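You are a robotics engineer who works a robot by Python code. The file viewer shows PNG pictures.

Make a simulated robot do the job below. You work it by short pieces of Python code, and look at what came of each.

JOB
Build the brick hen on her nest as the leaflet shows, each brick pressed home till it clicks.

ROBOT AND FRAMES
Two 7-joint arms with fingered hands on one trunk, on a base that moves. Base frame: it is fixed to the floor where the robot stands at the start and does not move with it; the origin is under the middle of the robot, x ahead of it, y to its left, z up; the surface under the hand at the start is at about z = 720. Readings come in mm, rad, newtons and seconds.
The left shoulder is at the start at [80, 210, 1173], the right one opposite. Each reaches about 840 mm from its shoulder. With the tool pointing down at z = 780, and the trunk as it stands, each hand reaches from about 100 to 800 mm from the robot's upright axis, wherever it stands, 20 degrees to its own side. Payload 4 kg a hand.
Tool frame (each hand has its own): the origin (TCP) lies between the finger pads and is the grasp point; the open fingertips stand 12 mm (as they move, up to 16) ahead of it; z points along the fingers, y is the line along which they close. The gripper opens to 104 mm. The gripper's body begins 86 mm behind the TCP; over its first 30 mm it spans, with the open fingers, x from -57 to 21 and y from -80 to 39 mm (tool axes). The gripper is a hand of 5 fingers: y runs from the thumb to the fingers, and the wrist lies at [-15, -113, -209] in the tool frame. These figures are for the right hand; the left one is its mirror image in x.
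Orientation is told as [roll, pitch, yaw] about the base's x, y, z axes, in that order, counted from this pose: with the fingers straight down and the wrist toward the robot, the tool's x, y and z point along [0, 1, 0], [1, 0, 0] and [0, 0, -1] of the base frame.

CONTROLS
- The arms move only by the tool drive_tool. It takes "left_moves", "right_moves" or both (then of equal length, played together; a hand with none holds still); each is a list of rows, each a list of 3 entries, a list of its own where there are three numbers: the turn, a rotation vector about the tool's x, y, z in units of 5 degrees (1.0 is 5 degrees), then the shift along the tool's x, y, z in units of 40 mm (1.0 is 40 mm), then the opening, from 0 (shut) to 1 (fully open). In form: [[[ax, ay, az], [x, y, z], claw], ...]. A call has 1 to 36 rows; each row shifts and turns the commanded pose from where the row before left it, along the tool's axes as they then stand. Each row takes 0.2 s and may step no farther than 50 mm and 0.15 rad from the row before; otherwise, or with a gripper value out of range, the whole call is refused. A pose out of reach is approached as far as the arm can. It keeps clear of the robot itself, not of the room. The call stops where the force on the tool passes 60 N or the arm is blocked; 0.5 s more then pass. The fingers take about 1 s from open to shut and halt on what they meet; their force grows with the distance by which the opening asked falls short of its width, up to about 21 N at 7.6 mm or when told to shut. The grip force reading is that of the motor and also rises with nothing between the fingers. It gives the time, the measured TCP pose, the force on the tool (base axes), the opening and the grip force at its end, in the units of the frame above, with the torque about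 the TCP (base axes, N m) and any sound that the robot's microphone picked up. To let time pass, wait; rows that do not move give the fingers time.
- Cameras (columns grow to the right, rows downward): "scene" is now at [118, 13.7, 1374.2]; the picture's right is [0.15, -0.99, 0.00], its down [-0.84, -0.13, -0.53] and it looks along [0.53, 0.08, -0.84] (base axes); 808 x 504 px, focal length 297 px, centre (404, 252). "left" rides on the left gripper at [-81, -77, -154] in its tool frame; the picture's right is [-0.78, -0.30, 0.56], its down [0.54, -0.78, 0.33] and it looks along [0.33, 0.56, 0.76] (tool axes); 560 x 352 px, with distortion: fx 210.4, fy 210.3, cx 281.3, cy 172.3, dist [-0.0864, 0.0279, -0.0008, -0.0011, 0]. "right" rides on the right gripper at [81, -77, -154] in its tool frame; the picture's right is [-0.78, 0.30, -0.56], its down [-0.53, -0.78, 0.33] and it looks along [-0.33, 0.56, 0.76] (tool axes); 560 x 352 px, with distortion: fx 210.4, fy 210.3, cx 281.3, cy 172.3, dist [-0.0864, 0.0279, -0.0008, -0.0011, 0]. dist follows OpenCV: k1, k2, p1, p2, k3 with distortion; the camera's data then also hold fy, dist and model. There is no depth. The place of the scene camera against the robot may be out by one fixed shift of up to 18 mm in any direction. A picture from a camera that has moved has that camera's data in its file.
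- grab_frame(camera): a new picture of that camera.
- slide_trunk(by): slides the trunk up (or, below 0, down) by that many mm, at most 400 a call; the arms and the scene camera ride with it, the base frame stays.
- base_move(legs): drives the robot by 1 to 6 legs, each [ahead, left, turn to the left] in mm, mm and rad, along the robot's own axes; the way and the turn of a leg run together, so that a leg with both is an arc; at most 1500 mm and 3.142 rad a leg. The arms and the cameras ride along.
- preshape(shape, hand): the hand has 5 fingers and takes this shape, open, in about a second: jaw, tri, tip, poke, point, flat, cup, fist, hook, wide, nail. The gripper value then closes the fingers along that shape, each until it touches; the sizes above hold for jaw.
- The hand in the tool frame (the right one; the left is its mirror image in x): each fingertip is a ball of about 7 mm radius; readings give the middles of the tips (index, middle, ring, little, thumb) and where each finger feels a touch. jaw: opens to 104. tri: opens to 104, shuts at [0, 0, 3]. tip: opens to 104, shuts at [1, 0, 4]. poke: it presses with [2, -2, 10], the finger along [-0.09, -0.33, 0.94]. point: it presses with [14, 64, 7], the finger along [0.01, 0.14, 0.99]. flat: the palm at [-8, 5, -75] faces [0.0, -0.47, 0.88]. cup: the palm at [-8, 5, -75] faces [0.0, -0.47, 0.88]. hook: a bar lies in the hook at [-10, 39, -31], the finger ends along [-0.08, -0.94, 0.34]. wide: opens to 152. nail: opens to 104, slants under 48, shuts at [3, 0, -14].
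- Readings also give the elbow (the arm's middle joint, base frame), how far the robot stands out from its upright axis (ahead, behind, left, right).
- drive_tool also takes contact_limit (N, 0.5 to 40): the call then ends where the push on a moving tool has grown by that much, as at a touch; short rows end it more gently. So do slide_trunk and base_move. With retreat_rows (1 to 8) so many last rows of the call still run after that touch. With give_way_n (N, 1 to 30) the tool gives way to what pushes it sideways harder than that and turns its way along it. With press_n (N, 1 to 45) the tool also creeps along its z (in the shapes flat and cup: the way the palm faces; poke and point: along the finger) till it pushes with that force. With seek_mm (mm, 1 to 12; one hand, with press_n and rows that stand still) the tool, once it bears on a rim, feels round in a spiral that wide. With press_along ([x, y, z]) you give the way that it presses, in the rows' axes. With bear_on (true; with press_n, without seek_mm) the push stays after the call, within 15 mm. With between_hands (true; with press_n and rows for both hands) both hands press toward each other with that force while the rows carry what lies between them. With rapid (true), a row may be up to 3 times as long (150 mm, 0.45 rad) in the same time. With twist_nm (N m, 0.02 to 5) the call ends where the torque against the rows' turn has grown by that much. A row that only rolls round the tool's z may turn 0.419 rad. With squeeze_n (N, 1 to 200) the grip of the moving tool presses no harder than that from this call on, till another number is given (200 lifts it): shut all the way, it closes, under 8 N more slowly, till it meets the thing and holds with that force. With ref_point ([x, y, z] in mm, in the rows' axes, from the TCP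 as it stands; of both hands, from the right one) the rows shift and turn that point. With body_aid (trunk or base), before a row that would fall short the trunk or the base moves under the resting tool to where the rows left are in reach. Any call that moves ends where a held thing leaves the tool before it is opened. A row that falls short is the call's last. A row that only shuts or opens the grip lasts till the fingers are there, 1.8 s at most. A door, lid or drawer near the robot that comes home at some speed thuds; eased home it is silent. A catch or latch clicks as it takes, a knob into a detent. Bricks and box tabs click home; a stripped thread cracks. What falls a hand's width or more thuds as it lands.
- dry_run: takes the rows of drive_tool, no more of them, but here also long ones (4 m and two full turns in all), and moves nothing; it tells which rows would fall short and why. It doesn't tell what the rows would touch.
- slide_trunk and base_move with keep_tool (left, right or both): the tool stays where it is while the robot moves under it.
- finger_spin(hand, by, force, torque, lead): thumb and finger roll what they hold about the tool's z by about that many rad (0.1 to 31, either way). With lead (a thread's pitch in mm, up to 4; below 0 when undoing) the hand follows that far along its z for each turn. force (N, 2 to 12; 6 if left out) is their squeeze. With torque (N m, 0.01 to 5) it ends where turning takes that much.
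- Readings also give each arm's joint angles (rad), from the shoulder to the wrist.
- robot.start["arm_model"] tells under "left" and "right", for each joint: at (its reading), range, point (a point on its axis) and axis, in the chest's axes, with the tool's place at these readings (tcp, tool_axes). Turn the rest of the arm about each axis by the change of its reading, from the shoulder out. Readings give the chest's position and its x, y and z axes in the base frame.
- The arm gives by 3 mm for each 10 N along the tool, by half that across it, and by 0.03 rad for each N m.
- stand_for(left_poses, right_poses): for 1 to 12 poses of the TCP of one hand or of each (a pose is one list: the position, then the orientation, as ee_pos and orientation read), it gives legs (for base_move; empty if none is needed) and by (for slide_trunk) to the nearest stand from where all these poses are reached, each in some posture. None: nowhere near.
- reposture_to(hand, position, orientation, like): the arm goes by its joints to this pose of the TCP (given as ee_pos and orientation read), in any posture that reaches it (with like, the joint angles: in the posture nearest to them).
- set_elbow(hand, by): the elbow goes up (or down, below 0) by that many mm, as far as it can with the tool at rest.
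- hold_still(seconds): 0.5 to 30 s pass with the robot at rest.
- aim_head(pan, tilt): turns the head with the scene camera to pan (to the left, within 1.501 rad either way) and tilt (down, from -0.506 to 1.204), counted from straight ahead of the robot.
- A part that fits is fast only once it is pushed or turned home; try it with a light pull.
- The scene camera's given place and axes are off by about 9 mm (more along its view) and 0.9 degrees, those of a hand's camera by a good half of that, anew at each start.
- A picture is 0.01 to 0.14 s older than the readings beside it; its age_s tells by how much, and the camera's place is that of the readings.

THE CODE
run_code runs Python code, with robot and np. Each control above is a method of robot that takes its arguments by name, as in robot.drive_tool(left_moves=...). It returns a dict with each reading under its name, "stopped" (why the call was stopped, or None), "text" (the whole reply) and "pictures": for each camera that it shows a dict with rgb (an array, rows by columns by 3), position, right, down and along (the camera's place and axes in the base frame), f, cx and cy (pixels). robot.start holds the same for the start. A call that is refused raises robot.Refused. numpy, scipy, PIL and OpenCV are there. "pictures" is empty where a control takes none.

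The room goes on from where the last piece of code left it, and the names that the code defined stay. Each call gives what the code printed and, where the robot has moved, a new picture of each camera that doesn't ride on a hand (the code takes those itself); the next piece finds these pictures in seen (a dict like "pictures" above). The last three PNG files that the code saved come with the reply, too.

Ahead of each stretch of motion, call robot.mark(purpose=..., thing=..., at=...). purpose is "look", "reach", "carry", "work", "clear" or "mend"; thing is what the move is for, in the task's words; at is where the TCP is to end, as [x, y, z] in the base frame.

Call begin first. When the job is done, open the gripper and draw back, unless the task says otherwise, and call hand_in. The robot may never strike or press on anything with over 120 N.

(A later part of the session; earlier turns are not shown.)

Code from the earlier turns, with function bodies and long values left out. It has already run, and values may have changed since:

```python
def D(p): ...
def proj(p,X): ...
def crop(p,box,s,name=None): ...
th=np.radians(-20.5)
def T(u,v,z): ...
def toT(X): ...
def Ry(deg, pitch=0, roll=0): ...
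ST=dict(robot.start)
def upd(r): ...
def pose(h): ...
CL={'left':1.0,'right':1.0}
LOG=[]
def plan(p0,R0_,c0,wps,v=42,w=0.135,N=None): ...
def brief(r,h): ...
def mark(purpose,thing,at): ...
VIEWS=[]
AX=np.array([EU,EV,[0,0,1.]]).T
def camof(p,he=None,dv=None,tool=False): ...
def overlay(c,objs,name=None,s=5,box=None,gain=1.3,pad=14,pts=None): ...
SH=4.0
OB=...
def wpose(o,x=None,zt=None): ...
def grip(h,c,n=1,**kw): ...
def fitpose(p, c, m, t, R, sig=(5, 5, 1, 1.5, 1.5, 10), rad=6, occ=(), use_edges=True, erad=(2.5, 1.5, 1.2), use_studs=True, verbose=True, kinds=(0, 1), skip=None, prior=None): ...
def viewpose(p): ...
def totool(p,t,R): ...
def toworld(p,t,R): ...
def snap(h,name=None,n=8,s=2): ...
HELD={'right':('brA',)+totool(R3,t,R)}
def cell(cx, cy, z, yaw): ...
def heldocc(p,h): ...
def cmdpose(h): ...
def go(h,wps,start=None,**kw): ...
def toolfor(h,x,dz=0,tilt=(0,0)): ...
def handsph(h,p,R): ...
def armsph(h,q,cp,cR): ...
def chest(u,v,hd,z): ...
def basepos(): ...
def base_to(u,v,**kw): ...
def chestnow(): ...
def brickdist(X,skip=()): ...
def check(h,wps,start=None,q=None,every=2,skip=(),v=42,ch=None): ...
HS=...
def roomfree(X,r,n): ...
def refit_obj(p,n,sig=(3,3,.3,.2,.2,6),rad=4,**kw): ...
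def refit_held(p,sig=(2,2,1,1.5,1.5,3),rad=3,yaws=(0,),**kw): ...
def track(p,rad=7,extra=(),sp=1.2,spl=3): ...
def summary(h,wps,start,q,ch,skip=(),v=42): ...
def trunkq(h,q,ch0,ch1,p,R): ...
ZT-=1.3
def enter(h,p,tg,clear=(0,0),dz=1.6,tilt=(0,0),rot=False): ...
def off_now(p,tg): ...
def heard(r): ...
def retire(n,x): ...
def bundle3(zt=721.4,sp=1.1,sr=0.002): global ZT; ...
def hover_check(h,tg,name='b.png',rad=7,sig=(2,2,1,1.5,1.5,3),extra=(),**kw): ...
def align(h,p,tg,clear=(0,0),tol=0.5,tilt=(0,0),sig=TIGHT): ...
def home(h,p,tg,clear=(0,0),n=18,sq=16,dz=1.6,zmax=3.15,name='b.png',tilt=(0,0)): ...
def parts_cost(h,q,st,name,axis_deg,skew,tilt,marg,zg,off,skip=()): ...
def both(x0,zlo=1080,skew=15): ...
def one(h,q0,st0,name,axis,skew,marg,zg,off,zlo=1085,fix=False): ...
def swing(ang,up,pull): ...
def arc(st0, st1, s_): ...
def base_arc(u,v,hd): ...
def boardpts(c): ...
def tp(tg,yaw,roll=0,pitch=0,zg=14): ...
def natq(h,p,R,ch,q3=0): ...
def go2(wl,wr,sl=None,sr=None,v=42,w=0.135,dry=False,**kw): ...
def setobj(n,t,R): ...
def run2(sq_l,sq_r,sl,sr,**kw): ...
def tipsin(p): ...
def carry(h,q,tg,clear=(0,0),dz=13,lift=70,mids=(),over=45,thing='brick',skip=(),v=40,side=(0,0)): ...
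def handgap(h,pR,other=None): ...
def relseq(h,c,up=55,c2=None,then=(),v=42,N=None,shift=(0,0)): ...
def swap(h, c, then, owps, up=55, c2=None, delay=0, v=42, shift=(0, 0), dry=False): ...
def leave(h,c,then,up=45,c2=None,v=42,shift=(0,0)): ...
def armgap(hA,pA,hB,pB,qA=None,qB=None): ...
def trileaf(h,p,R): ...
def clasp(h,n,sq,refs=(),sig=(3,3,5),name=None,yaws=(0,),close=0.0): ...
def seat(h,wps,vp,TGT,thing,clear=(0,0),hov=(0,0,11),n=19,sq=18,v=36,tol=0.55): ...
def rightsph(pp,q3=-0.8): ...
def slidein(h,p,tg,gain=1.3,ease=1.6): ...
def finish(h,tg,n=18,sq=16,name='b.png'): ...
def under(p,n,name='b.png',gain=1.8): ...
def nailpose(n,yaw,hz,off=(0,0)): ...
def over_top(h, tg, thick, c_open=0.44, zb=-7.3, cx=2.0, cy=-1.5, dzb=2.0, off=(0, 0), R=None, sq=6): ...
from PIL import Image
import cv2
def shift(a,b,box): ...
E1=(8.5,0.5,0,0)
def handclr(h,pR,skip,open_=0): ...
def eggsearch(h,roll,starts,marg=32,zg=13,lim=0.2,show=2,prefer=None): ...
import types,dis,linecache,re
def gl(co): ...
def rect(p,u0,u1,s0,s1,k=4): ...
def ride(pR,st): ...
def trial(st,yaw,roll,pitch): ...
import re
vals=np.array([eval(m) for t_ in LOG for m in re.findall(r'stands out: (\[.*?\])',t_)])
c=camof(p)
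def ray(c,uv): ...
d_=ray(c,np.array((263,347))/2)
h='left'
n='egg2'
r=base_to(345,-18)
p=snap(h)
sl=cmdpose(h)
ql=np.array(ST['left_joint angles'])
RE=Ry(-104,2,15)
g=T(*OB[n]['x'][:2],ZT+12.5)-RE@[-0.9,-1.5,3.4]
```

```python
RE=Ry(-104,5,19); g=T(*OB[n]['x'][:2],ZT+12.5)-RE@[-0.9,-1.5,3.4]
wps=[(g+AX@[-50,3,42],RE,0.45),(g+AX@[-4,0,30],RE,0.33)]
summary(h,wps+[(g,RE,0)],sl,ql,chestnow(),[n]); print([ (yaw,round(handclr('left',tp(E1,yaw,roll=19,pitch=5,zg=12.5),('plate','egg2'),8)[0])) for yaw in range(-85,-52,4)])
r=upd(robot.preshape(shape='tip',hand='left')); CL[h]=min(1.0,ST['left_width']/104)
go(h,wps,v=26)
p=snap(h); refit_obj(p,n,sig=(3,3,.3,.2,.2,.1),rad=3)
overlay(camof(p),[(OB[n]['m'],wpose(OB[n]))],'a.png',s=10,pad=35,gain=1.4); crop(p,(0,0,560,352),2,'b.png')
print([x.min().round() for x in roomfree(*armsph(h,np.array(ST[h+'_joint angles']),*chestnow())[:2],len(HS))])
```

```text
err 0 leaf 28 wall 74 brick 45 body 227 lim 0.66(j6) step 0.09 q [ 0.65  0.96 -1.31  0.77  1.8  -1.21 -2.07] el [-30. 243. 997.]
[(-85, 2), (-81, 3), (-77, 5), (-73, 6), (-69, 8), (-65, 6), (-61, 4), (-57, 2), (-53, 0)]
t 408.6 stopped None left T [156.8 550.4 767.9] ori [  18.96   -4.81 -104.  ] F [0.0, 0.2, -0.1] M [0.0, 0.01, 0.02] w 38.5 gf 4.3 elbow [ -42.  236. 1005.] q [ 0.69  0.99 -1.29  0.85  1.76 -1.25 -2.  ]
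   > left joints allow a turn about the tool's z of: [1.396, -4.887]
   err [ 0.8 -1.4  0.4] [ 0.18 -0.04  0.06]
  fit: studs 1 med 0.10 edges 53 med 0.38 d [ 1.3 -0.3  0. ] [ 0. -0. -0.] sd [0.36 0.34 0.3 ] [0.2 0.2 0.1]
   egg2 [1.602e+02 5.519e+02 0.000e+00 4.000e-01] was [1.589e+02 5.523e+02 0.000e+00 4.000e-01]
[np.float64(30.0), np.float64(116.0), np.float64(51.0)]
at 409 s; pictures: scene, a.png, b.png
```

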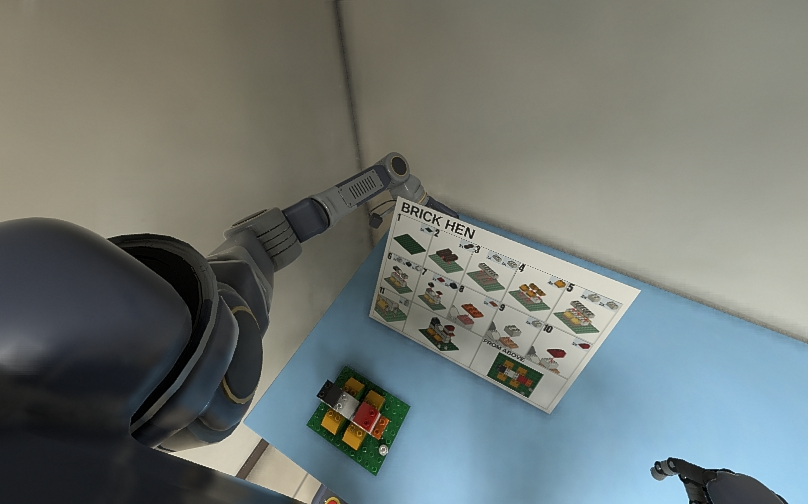

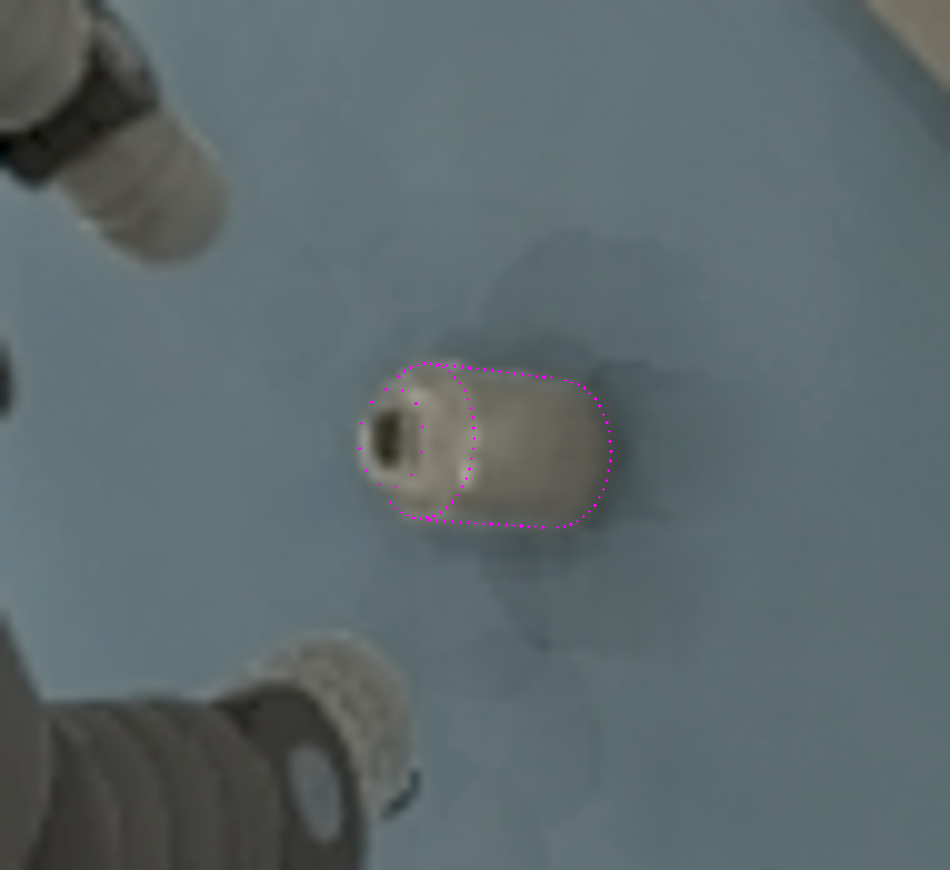

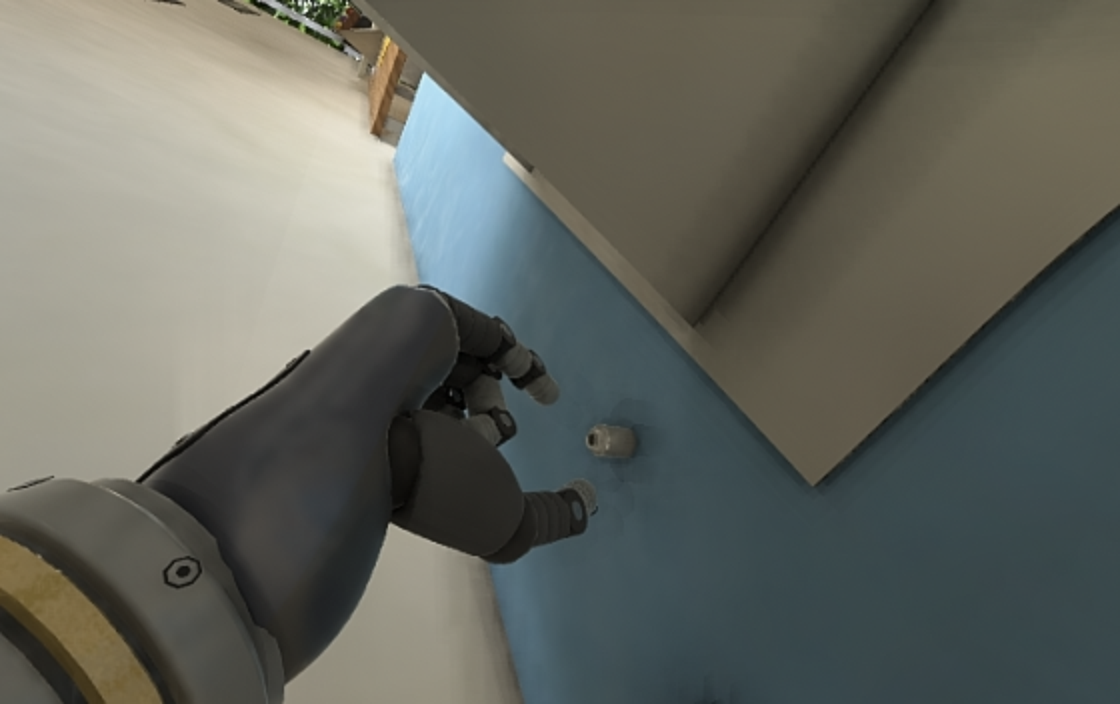

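```python
X0=OB[n]['x'].copy(); ex=(OB[n]['x'][:2]*2+[158.9,552.3])/3
g=T(*ex,ZT+12.8)-RE@[-0.7,-1.5,3.4]
go(h,[(g+[0,0,15],RE,0.3),(g,RE,0.28)],v=16)
p=snap(h)
t,R=fitpose(p,camof(p),OB[n]['m'],*wpose(OB[n]),sig=(3,3,1.0,.2,.2,.1),rad=3); print(toT(t))
vp=viewpose(p); print('egg in tool',(t+[0,0,12.8]-vp[0])@vp[1],ST['left_fingertips'])
overlay(camof(p),[(OB[n]['m'],(t,R))],'a.png',s=10,pad=35,gain=1.4)
print([x.min().round() for x in roomfree(*armsph(h,np.array(ST[h+'_joint angles']),*chestnow())[:2],len(HS))])
```

```text
t 409.7 stopped None left T [161.2 551.5 737.8] ori [  18.85   -4.87 -103.95] F [-0.5, 1.0, 0.2] M [0.03, 0.01, -0.01] w 28.9 gf 0.0 elbow [ -28.  243. 1000.] q [ 0.64  0.96 -1.3   0.76  1.79 -1.21 -2.07]
   > left joints allow a turn about the tool's z of: [1.396, -4.712]
   err [0.3 0.1 0.1] [ 0.14 -0.15 -0.01]
  fit: studs 1 med 0.06 edges 53 med 0.17 d [-0.   0.8 -0. ] [-0. -0. -0.] sd [0.8  0.77 0.8 ] [0.2 0.2 0.1]
[160.2 552.8 721.3]
egg in tool [-0.16897896 -1.57947048  3.68849161] [[0.2, 22.5, 4.4], [9.0, -4.0, -46.5], [25.0, -6.6, -55.3], [36.0, -8.2, -61.6], [-0.2, -23.0, 2.8]]
[np.float64(24.0), np.float64(129.0), np.float64(21.0)]
at 410 s; pictures: scene, a.png
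```

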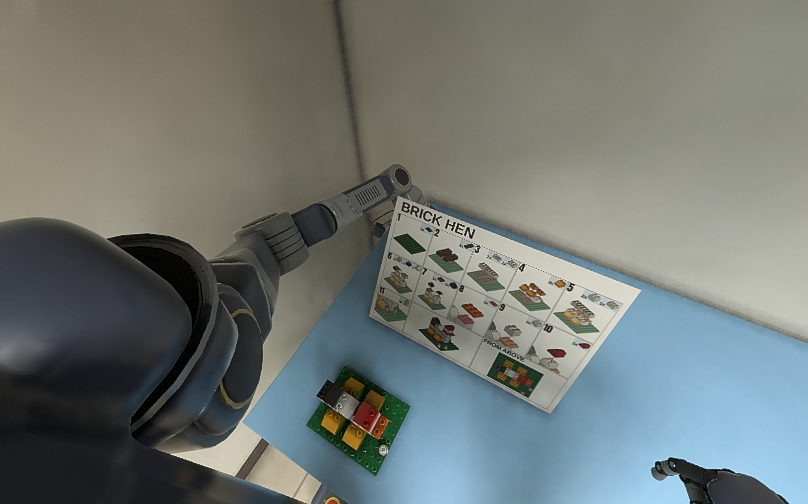

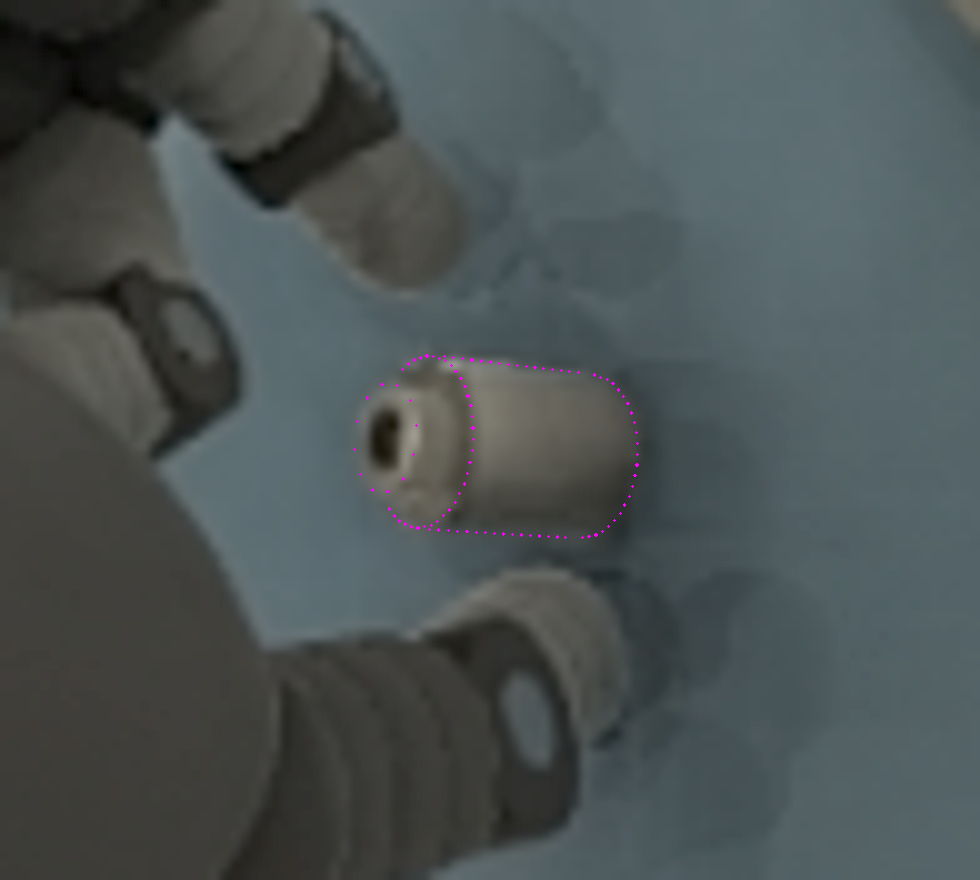

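```python
OB[n]['x'][:2]=toT(t)[:2]; X0=OB[n]['x'].copy()
grip(h,0.0,squeeze_n=7)
OB[n]['held']=True; q=snap(h)
HELD[h]=(n,)+totool(p,t,R); heldocc(q,h)
t,R=refit_held(q,sig=(1.5,1.5,.5,2,2,.1),rad=3)
overlay(camof(q),[(OB[n]['m'],(t,R))],'a.png',s=10,pad=35,gain=1.4); tipsin(q)
sl=cmdpose(h); ql=np.array(ST['left_joint angles'])
OUT=(T(8,552,790),Ry(-88,3,17))
wps=[(sl[0]+AX@[-5,0,26],sl[1],None),(sl[0]+AX@[-55,3,46],sl[1],None),(OUT[0],OUT[1],None)]
qo=summary(h,wps,sl,ql,chestnow(),[n])
b0,hd0=basepos(); z0=toT(ST['chest position'])[2]
for st1 in [(320,-231)]:
    for s_ in np.linspace(0,1,9):
        st=(b0[0]+(st1[0]-b0[0])*s_,b0[1]+(st1[1]-b0[1])*s_,hd0,z0); print(np.round([x.min() for x in roomfree(*armsph(h,qo,*chest(*st))[:2],len(HS))]),end='')
```

```text
t 411.2 stopped None left T [160.7 552.1 737.8] ori [  19.14   -4.93 -103.95] F [0.9, 0.3, 0.3] M [-0.02, 0.0, -0.04] w 11.2 gf 6.9 elbow [ -28.  241. 1000.] q [ 0.64  0.96 -1.3   0.76  1.79 -1.21 -2.07]
   > left_touch: [[-1.8, 8.0, 3.3], -, -, -, [-1.6, -6.6, 3.3]]
   > left joints allow a turn about the tool's z of: [1.396, -4.712]
   tips [[-0.9, 12.3, 3.5], [8.4, -3.9, -52.2], [25.4, -7.0, -59.9], [36.4, -8.2, -66.0], [-0.1, -13.2, 3.1]]
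  fit: studs 1 med 0.05 edges 42 med 0.16 d [ 2.4 -1.9  0.1] [-0.5 -0.1 -0. ] sd [0.61 0.53 0.45] [1.14 1.27 0.1 ]
  held egg2 in tool [-5.55  0.1  15.47] world T [162.1 551.6 721.4] rpy [-0.25 -0.28  0.47]
  tips in brick [[10.9, -2.4, 13.8], [-11.5, -6.6, 67.9], [-13.6, 4.6, 12.4]]
    err 0 leaf 32 wall 52 brick 48 body 230 lim 0.66(j6) step 0.08 q [ 0.9   1.07 -1.28  0.77  1.79 -1.3  -1.97] el [ -82.  205. 1028.]
[97. 53. 74.][79. 50. 74.][64. 47. 74.][51. 43. 74.][39. 40. 74.][32. 37. 74.][34. 34. 74.][37. 30. 74.][47. 27. 74.]
at 411 s; pictures: scene, a.png
```

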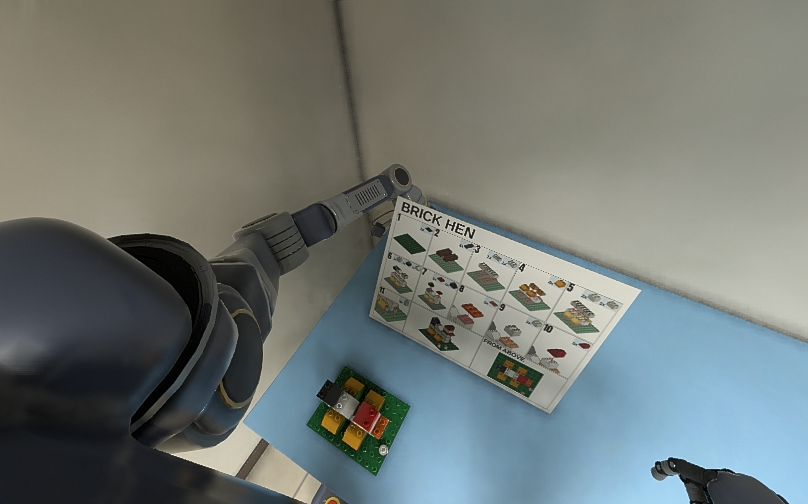

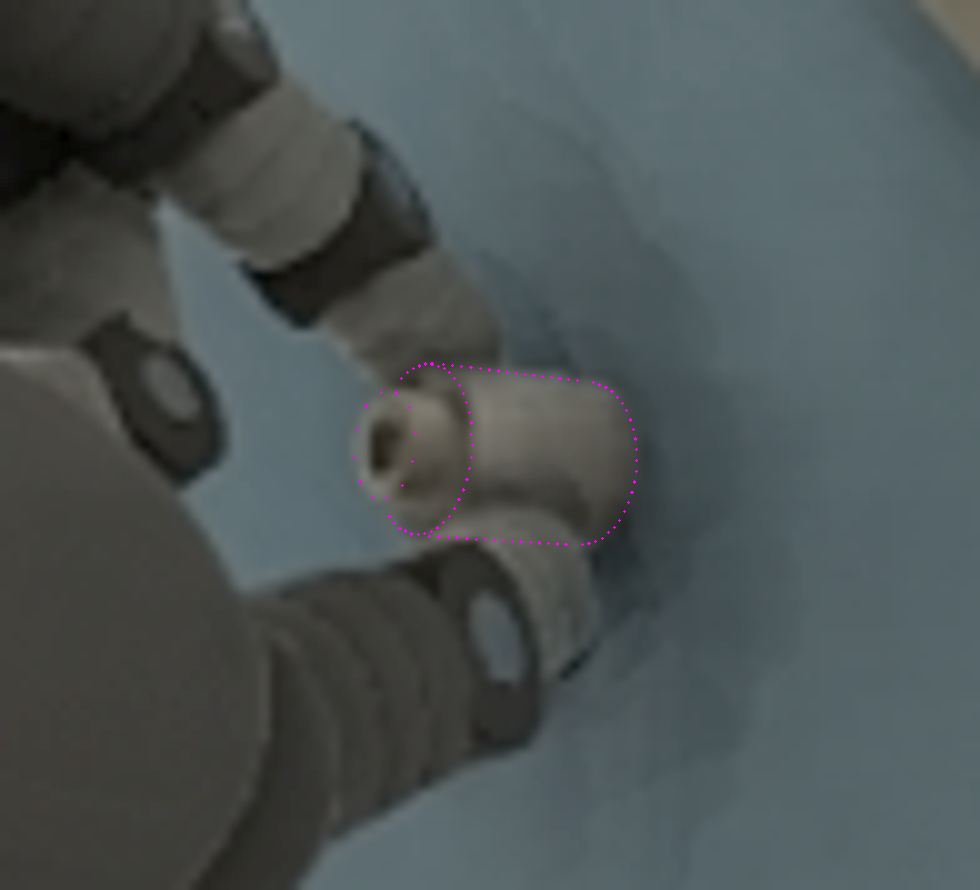

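```python
retire(n,X0); TGT=(8.5,0.5,0,35.5)   # egg yaw such that the tool's yaw is about -69
p1,R1_=toolfor(h,cell(*TGT),11); print(toT(p1),np.degrees(np.arctan2(-(AX.T@R1_)[0,1],(AX.T@R1_)[1,1])))
OUT=(T(-6,552,800),Ry(-88,3,17))
wps=[(sl[0]+AX@[-5,0,26],sl[1],None),(sl[0]+AX@[-55,3,46],sl[1],None),(OUT[0],OUT[1],None)]
qo=summary(h,wps,sl,ql,chestnow(),[n])
print([(z,round(handclr(h,toolfor(h,cell(*TGT),z),('plate',n),0)[0]),handclr(h,toolfor(h,cell(*TGT),z),('plate',n),0)[1:]) for z in (0,11,25,50,80)])
for st1 in [(346,-260),(346,-340),(346,-420)]:
    st=(*st1,hd0,z0); s0=ride(OUT,st); print(st1,toT(s0[0]).round())
    w2=[(T(70,110,885),Ry(-80,4,18),0),(T(190,25,860),R1_,0),(p1+AX@[0,-12,35],R1_,0),(p1,R1_,0)]
    summary(h,w2,s0,qo,chest(*st),[n,'plate'])
```

```text
[237.4  61.4 755.1] -69.03764742542272
    err 0 leaf 33 wall 38 brick 51 body 231 lim 0.65(j6) step 0.08 q [ 0.91  1.1  -1.27  0.74  1.8  -1.33 -1.98] el [ -86.  206. 1034.]
[(0, 7, (np.int64(1), 'brB')), (11, 5, (np.int64(10), 'orange')), (25, 6, (np.int64(10), 'orange')), (50, 9, (np.int64(10), 'rsl')), (80, 19, (np.int64(10), 'rsl'))]
(346, -260) [ -6. 316. 800.]
    err 0 leaf 62 wall 28 brick 5 body 83 lim 0.00(j1) step 0.39 q [ 1.78  0.8  -2.49  2.08  0.5  -0.62 -0.54] el [ -83. -240.  978.]
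(346, -340) [ -6. 236. 800.]
    err 0 leaf 118 wall 45 brick 5 body 128 lim 0.17(j1) step 0.24 q [ 1.63  0.55 -2.1   1.89  0.73 -0.83 -0.86] el [ -28. -287.  925.]
(346, -420) [ -6. 156. 800.]
    err 0 leaf 177 wall 48 brick 5 body 184 lim 0.57(j1) step 0.22 q [ 1.13  0.65 -1.7   1.64  0.89 -0.79 -0.83] el [ -39. -281.  938.]
at 411 s; pictures: none, as the robot has not moved
```

```python
def clr2(pR):
    X,r=handsph(h,*pR); dy=np.array([-9,10,-8,-4,8,4,-2]+[0]*13); X=X+dy[:,None]*pR[1][:,1]
    bd,who=brickdist(X,('plate',n)); k=np.argsort(bd-r)[:2]; return [(round((bd-r)[i]),int(i),who[i]) for i in k]
for ey in (23,27,31,35,39,43):
    print(ey-104.5,[clr2(toolfor(h,cell(8.5,0.5,0,ey),z)) for z in (0,12,30)])
mark('carry','second egg (white round 1x1)',toolfor(h,cell(*TGT))[0])
go(h,wps,start=sl,v=30)
q=snap(h); heldocc(q,h); t,R=refit_held(q,sig=(.8,.8,.4,2,2,.1),rad=3); tipsin(q)
overlay(camof(q),[(OB[n]['m'],(t,R))],'a.png',s=10,pad=35,gain=1.4)
qo=np.array(ST[h+'_joint angles'])
for v_ in np.linspace(b0[1],-410,12):
    X,r=armsph(h,qo,*chest(b0[0],v_,hd0,z0))[:2]; print(np.round([x.min() for x in roomfree(X,r,len(HS))]+[(brickdist(X)[0]-r).min()]),end='')
```

```text
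-81.5 [[(4, 1, 'brB'), (8, 4, 'y4')], [(4, 1, 'y4'), (6, 10, 'orange')], [(4, 1, 'y4'), (9, 10, 'orange')]]
-77.5 [[(5, 1, 'brB'), (8, 10, 'orange')], [(5, 1, 'y4'), (6, 10, 'orange')], [(5, 1, 'y4'), (9, 10, 'orange')]]
-73.5 [[(6, 1, 'brB'), (8, 10, 'orange')], [(5, 10, 'orange'), (6, 1, 'y4')], [(6, 1, 'y4'), (9, 10, 'orange')]]
-69.5 [[(7, 1, 'brB'), (7, 10, 'orange')], [(5, 10, 'orange'), (7, 1, 'y4')], [(7, 1, 'y4'), (8, 10, 'orange')]]
-65.5 [[(5, 12, 'orange'), (7, 10, 'orange')], [(5, 10, 'orange'), (8, 1, 'y4')], [(8, 10, 'w22c'), (8, 1, 'y4')]]
-61.5 [[(4, 12, 'orange'), (7, 10, 'w22a')], [(5, 10, 'orange'), (9, 1, 'y4')], [(7, 10, 'w22c'), (9, 1, 'y4')]]
t 413.2 stopped None left T [ -6.3 552.8 801.2] ori [ 16.67  -2.75 -88.25] F [-0.6, -1.5, 0.2] M [0.01, 0.0, 0.0] w 11.2 gf 6.7 elbow [ -86.  205. 1031.] q [ 0.91  1.1  -1.26  0.76  1.78 -1.34 -1.97]
   > left_touch: [[-0.9, 8.2, 3.5], -, -, -, [-0.8, -6.3, 3.2]]
   > left joints allow a turn about the tool's z of: [1.222, -4.887]
   err [-0.3  0.8  1.2] [ 0.17 -0.34  0.31]
  fit: studs 1 med 0.15 edges 46 med 0.22 d [ 0.  -0.2  0. ] [-0.9  0.7 -0. ] sd [0.44 0.4  0.35] [1.08 1.16 0.1 ]
  held egg2 in tool [-5.72  0.16 15.38] world T [ -5.3 551.8 784.9] rpy [-3.03  3.17 15.93]
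  tips in brick [[10.7, -2.4, 13.8], [-10.9, -10.3, 73.1], [-13.8, 4.6, 12.2]]
[98. 41. 88. 56.][74. 41. 88. 76.][ 54.  41.  88. 103.][ 34.  41.  88. 134.][ 27.  41.  88. 167.][ 28.  41.  88. 200.][ 41.  41.  88. 180.][ 62.  41.  88. 155.][ 85.  41.  88. 129.][110.  41.  88. 103.][137.  41.  88.  81.][165.  41.  88.  67.]
at 413 s; pictures: scene, a.png
```

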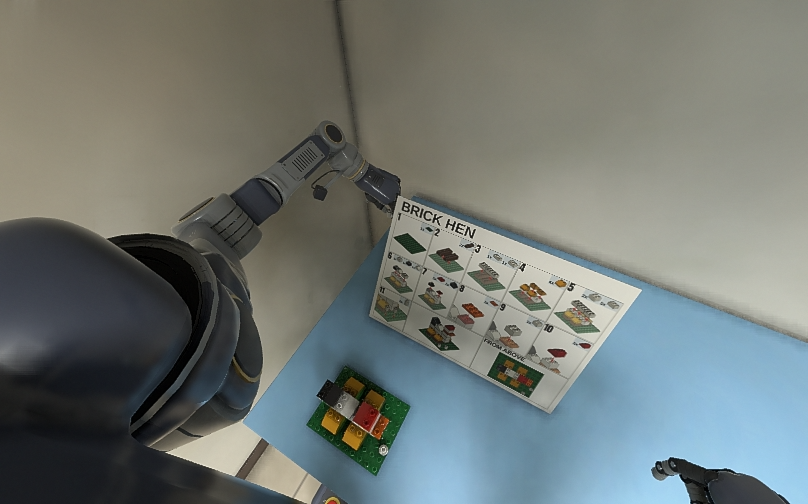

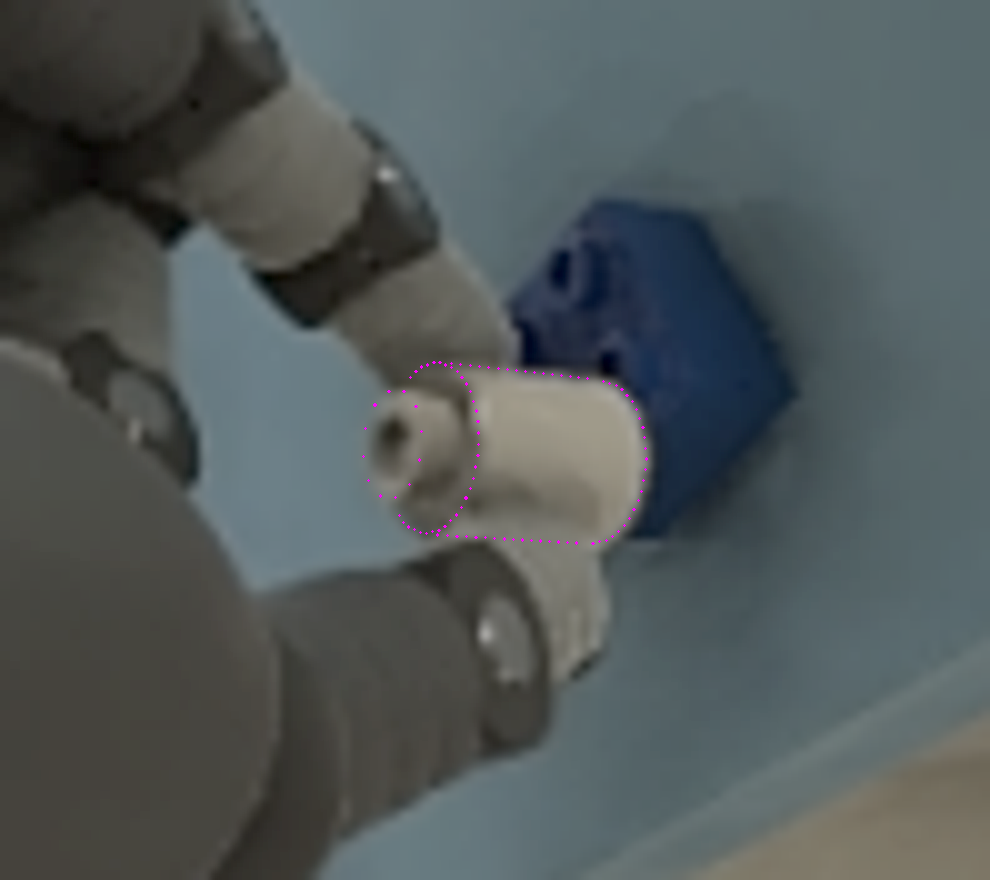

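```python
P=np.array([T(u,v,0) for u in np.linspace(76,616,7) for v in (-560,-630,-700,-800)]); sc=[]
for i,v in enumerate(VIEWS):
    try: c=camof(v)
    except Exception: continue
    D=P-c['position']; z=D@c['along']; x=D@c['right']/z; y=D@c['down']/z
    ok=(z>0)&(abs(x)<1.5)&(abs(y)<0.88); sc.append((ok.sum(),i))
sc.sort(reverse=True); print(sc[:8])
ims=[]
for _,i in sc[:1]+[s for s in sc[1:] if abs(s[1]-sc[0][1])>6][:1]:
    v=VIEWS[i]; c=camof(v); im=np.clip(v['rgb'],0,255).astype(np.uint8).copy(); D=P-c['position']; z=D@c['along']
    for (a,b),zz,dd in zip(proj(c,P),z,D):
        if zz>0 and abs(dd@c['right']/zz)<1.6 and abs(dd@c['down']/zz)<1: cv2.circle(im,(int(a),int(b)),2,(255,0,255),-1)
    ims.append(im)
Image.fromarray(np.hstack(ims)).save('a.png')
for v_ in (-360,-385,-410):
    st=(346,v_,hd0,z0); s0=ride(pose(h),st); print(v_,toT(s0[0]).round())
    w2=[(T(70,100,875),Ry(-80,4,18),0),(T(190,20,850),R1_,0),(p1+AX@[3,-14,32],R1_,0),(p1,R1_,0)]
    summary(h,w2,s0,qo,chest(*st),[n,'plate'])
```

```text
[(np.int64(28), 28), (np.int64(28), 27), (np.int64(28), 26), (np.int64(28), 25), (np.int64(25), 182), (np.int64(25), 181), (np.int64(25), 179), (np.int64(25), 178)]
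Traceback (most recent call last):
  File "code239", line 11, in <module>
    for (a,b),zz,dd in zip(proj(c,P),z,D):
                           ~~~~^^^^^
  File "code2", line 14, in proj
    k1,k2,p1,p2,k3=D(p); r2=x*x+y*y
                   ~^^^
TypeError: 'numpy.ndarray' object is not callable
at 413 s; pictures: none, as the robot has not moved
```

```python
used=set()
for k_,v_ in list(globals().items()):
    if isinstance(v_,types.FunctionType) and v_.__code__.co_filename.startswith('code'): gl(v_.__code__)
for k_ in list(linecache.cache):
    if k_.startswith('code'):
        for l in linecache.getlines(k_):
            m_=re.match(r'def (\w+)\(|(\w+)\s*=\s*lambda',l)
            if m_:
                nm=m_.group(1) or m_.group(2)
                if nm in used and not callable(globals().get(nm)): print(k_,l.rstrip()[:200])
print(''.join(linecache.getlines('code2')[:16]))
```

```text
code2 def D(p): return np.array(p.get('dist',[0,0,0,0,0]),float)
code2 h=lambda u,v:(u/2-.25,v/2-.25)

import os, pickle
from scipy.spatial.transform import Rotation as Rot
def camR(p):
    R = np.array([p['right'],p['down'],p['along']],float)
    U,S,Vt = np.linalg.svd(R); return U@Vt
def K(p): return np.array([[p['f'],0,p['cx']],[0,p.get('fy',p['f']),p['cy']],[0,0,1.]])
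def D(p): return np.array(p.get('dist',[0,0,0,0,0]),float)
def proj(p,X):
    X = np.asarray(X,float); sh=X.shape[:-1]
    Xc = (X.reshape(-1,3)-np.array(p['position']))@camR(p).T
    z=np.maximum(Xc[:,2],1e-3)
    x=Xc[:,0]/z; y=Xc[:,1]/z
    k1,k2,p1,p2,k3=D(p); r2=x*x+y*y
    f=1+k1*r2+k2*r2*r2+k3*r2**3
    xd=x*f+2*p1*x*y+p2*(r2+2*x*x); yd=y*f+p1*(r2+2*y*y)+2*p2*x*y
at 413 s; pictures: none, as the robot has not moved
```

```python
def D(p): return np.array(p.get('dist',[0,0,0,0,0]),float)
ims=[]
for i in (27,182):
    v=VIEWS[i]; c=camof(v); im=np.clip(v['rgb'],0,255).astype(np.uint8).copy(); Dd=P-c['position']; z=Dd@c['along']
    for (a,b),zz,dd in zip(proj(c,P),z,Dd):
        if zz>0 and abs(dd@c['right']/zz)<1.6 and abs(dd@c['down']/zz)<1: cv2.circle(im,(int(a),int(b)),2,(255,0,255),-1)
    ims.append(im)
Image.fromarray(np.hstack(ims)).save('a.png')
for v_ in (-360,-385,-410):
    st=(346,v_,hd0,z0); s0=ride(pose(h),st); print(v_,toT(s0[0]).round())
    w2=[(T(70,100,875),Ry(-80,4,18),0),(T(190,20,850),R1_,0),(p1+AX@[3,-14,32],R1_,0),(p1,R1_,0)]
    summary(h,w2,s0,qo,chest(*st),[n,'plate'])
```

```text
-360 [ -6. 217. 801.]
    err 0 leaf 133 wall 49 brick 5 body 141 lim 0.23(j1) step 0.26 q [ 1.53  0.51 -1.97  1.83  0.76 -0.86 -0.89] el [ -19. -292.  918.]
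-385 [ -6. 192. 801.]
    err 0 leaf 152 wall 50 brick 5 body 159 lim 0.37(j1) step 0.25 q [ 1.35  0.54 -1.83  1.75  0.8  -0.85 -0.88] el [ -24. -289.  921.]
-410 [ -6. 167. 801.]
    err 0 leaf 171 wall 51 brick 5 body 174 lim 0.50(j1) step 0.26 q [ 1.19  0.59 -1.71  1.67  0.86 -0.83 -0.86] el [ -30. -286.  929.]
at 413 s; pictures: a.png
```

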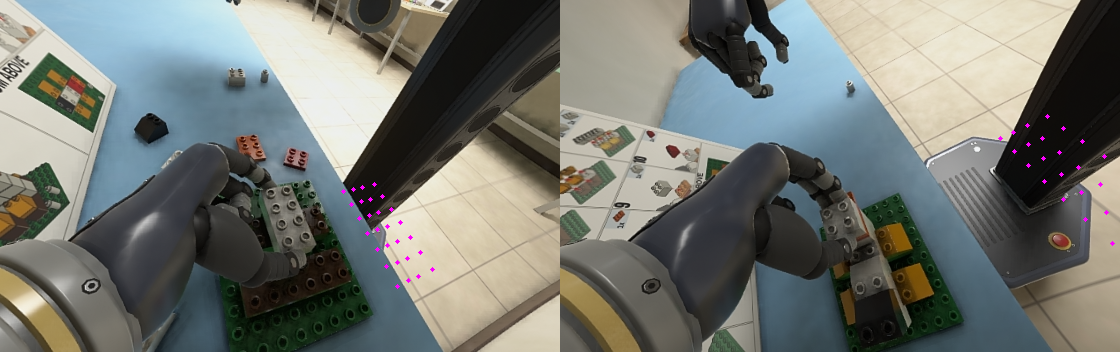

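```python
r=base_to(346,-395)
q=snap(h); heldocc(q,h); track(q,7); t,R=refit_held(q,sig=(.6,.6,.3,1.5,1.5,.1),rad=3)
TGT=(8.5,0.5,0,35.5); p1,R1_=toolfor(h,cell(*TGT),11); vp=viewpose(q)
w2=[(T(50,70,825),Ry(-80,4,18),None),(T(170,12,815),R1_,None),(p1+AX@[2,-16,26],R1_,None),(p1,R1_,None)]
qq=check(h,w2,every=1,skip=[n,'plate'],v=34)
nn,t_,R_=HELD[h]; V=OB[n]['m']['V']; print(min(brickdist((V@R_.T+t_)@B.T+a,(n,))[0].min() for a,B,_ in plan(vp[0],vp[1],0,[(a,b,0) for a,b,c in w2],v=5)))
crop(q,(0,0,560,352),2,'b.png')
```

```text
base (array([ 345.6, -390.7]), np.float64(-0.06918484519655282)) stopped None
t 416.0 stopped None left T [ -3.7 181.8 802.1] ori [ 16.84  -2.69 -88.48] F [-0.3, -0.1, 0.3] M [-0.03, -0.02, 0.02] w 11.2 gf 7.2 elbow [ -90. -167. 1034.] q [ 0.91  1.1  -1.26  0.76  1.78 -1.34 -1.97]
   > left_touch: [[-0.8, 7.9, 4.3], -, -, -, [-1.2, -6.2, 2.8]]
t 416.0 stopped None right T [ 615.3 -151.5  885.9] ori [ 9.68  0.23 24.74] F [-1.1, 0.2, -0.5] M [-0.02, -0.02, -0.03] w 50.4 gf 0.0 elbow [ 565. -400.  887.] q [-0.34 -0.26  1.31  2.35  1.07 -2.01 -0.72]
   > left_touch: [[-0.8, 7.9, 4.3], -, -, -, [-1.2, -6.2, 2.8]]
  plate [1.8456e+02 1.1919e+02 0.0000e+00 1.0000e-01] moved [1.72 1.29 0.21] {'plate': 24, 'y1': 2, 'y4': 2, 'bsl': 2, 'rsl': 1, 'egg1': 1} med 0.08 dv [-0.3 -0.2  0. ] [-0.02 -0.06 -0.02]
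  fit: studs 1 med 0.05 edges 46 med 0.13 d [0.  0.1 0. ] [-0.5 -0.5 -0. ] sd [0.36 0.34 0.26] [0.92 0.95 0.1 ]
  held egg2 in tool [-5.66  0.17 15.39] world T [ -3.  180.7 785.8] rpy [-3.41  2.67 15.72]
0 [  4. 167. 805.] err 0 hand 159(0) arm 317 wall 49 tab 88 brick 62(3 bsl) q [ 0.97  1.07 -1.28  0.88  1.76 -1.32 -1.9 ] el [ -93. -184. 1026.]
1 [ 18. 141. 810.] err 0 hand 179(0) arm 334 wall 55 tab 93 brick 46(3 bsl) q [ 1.1   1.02 -1.32  1.09  1.7  -1.28 -1.78] el [-101. -218. 1013.]
2 [ 36. 112. 815.] err 0 hand 202(0) arm 354 wall 52 tab 98 brick 32(3 bsl) q [ 1.23  0.97 -1.38  1.3   1.64 -1.24 -1.65] el [-104. -251. 1000.]
3 [ 56.  86. 819.] err 0 hand 225(0) arm 373 wall 55 tab 102 brick 25(2 bsl) q [ 1.34  0.91 -1.45  1.48  1.57 -1.2  -1.54] el [-101. -281.  988.]
4 [ 79.  62. 821.] err 0 hand 247(0) arm 393 wall 63 tab 104 brick 30(2 bsl) q [ 1.46  0.86 -1.53  1.65  1.47 -1.15 -1.41] el [ -93. -309.  976.]
5 [107.  43. 820.] err 0 hand 263(0) arm 408 wall 74 tab 103 brick 47(2 bsl) q [ 1.55  0.79 -1.63  1.8   1.33 -1.1  -1.28] el [ -82. -330.  964.]
6 [138.  30. 817.] err 0 hand 273(0) arm 419 wall 89 tab 100 brick 57(9 bsl) q [ 1.61  0.72 -1.73  1.9   1.17 -1.05 -1.15] el [ -67. -342.  951.]
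7 [170.  23. 811.] err 0 hand 276(0) arm 425 wall 108 tab 93 brick 52(10 rsl) q [ 1.64  0.64 -1.84  1.97  0.97 -1.01 -1.01] el [ -48. -347.  936.]
8 [201.  27. 800.] err 0 hand 269(0) arm 416 wall 125 tab 83 brick 42(10 rsl) q [ 1.58  0.56 -1.87  1.95  0.85 -1.   -0.94] el [ -31. -335.  923.]
9 [227.  42. 784.] err 0 hand 251(0) arm 396 wall 143 tab 67 brick 27(10 rsl) q [ 1.46  0.49 -1.82  1.88  0.76 -0.97 -0.91] el [ -13. -318.  911.]
10 [239.  56. 765.] err 0 hand 233(0) arm 374 wall 153 tab 48 brick 13(10 orange) q [ 1.36  0.46 -1.76  1.78  0.74 -0.93 -0.92] el [  -3. -306.  906.]
11 [239.  63. 755.] err 0 hand 224(10) arm 364 wall 155 tab 38 brick 7(10 orange) q [ 1.33  0.45 -1.74  1.74  0.75 -0.9  -0.94] el [  -1. -302.  905.]
7.249999999999954
at 416 s; pictures: scene, b.png
```

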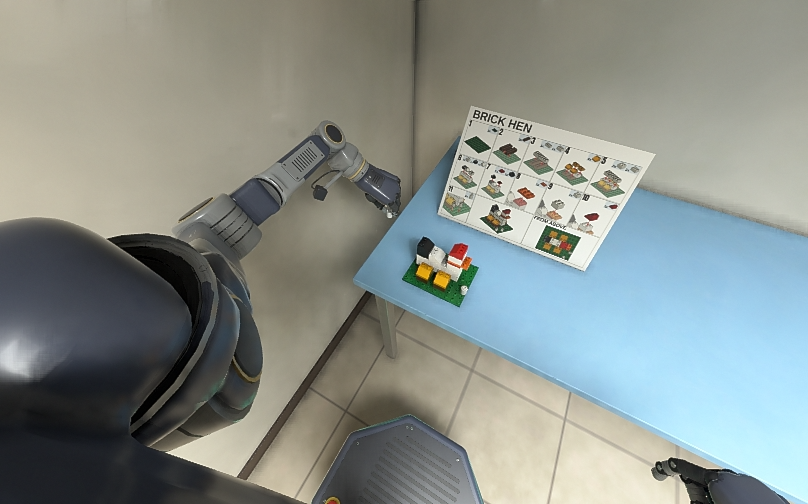

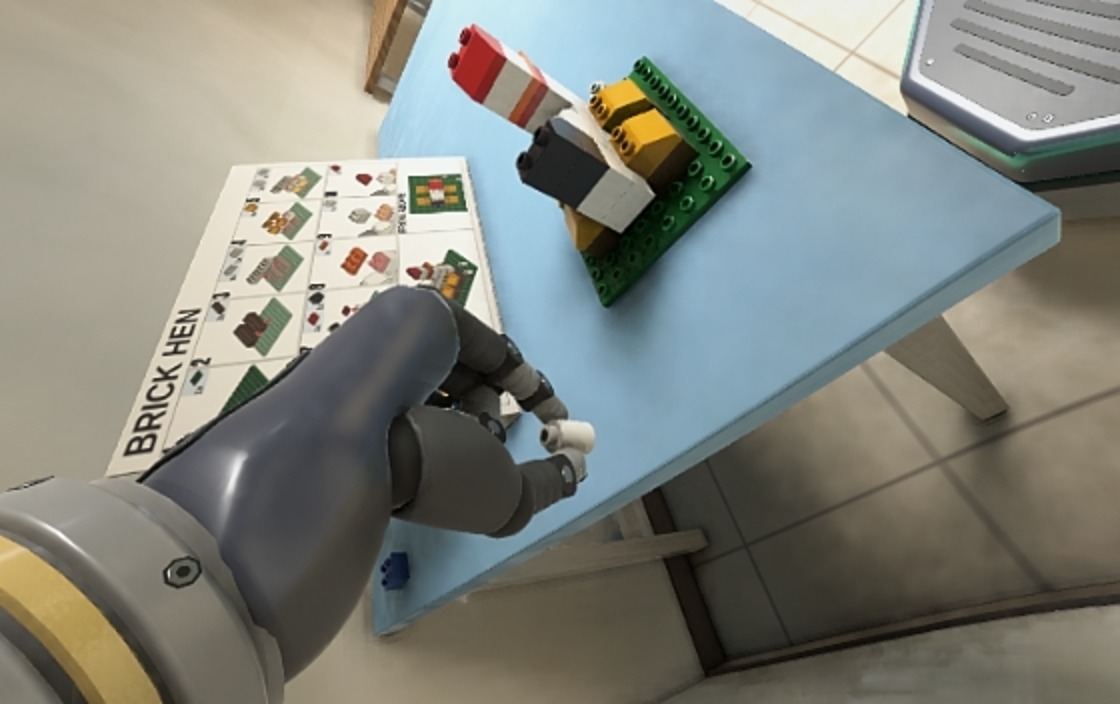

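```python
w2=[(T(42,62,830),Ry(-80,4,18),None),(T(170,12,815),R1_,None),(p1+AX@[2,-16,26],R1_,None),(p1+AX@[0,-1,0],R1_,None)]
summary(h,w2,vp,np.array(ST[h+'_joint angles']),chestnow(),[n,'plate'])
mark('carry','second egg (white round 1x1)',toolfor(h,cell(*TGT))[0])
go(h,w2,start=vp,v=32)
p=hover_check(h,TGT,name=None,sig=(.5,.5,.3,1.5,1.5,.1),rad=7); tipsin(p); print(off_now(p,TGT))
c=camof(p); t,R=toworld(p,*HELD[h][1:]); pt,pR=wpose(OB['plate'])
overlay(c,[(OB[n]['m'],(t,R))],'a.png',s=9,pad=42,gain=1.3,pts=proj(c,(OB['plate']['m']['studs']+[0,0,SH])@pR.T+pt)); crop(p,(0,0,560,352),2,'b.png')
```

```text
err 0 leaf 163 wall 49 brick 8 body 154 lim 0.23(j1) step 0.26 q [ 1.34  0.44 -1.74  1.74  0.74 -0.91 -0.95] el [   1. -304.  904.]
t 419.0 stopped None left T [239.1  59.8 754.5] ori [ 20.68  -4.58 -69.05] F [0.3, 0.3, -0.4] M [0.01, 0.01, 0.0] w 11.2 gf 7.5 elbow [  -4. -302.  908.] q [ 1.35  0.46 -1.77  1.75  0.75 -0.89 -0.94]
   > left_touch: [[-1.1, 8.0, 4.2], -, -, -, [-1.0, -7.7, 3.1]]
   > left joints allow a turn about the tool's z of: [3.84, -0.524]
   err [-0.3 -1.8 -0.6] [-0.13 -0.12  0.06]
  plate [ 1.8405e+02  1.1676e+02  0.0000e+00 -1.3000e-01] moved [-0.51 -2.43 -0.23] {'plate': 10, 'y1': 2} med 0.10 dv [0.1 0.4 0.1] [ 0.01  0.06 -0.01]
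  fit: studs 1 med 0.08 edges 42 med 0.16 d [-0.2 -0.2 -0.1] [ 0.3 -0.2 -0. ] sd [0.34 0.31 0.26] [0.9  0.94 0.1 ]
  held egg2 in tool [-5.96  0.05 15.4 ] world T [240.5  60.6 738.1] rpy [ 0.17 -0.18 35.48]
  OFF target (u,v,z) [ 0.56 -0.05 10.37] rot [ 0.25 -0.05  0.11]
  tips in brick [[11.0, -2.3, 13.8], [-9.9, -10.5, 73.3], [-13.5, 4.7, 12.5]]
(array([ 0.5594899 , -0.05148404, 10.36564598]), array([ 0.24620689, -0.04885334,  0.11030752]))
at 419 s; pictures: scene, a.png, b.png
```

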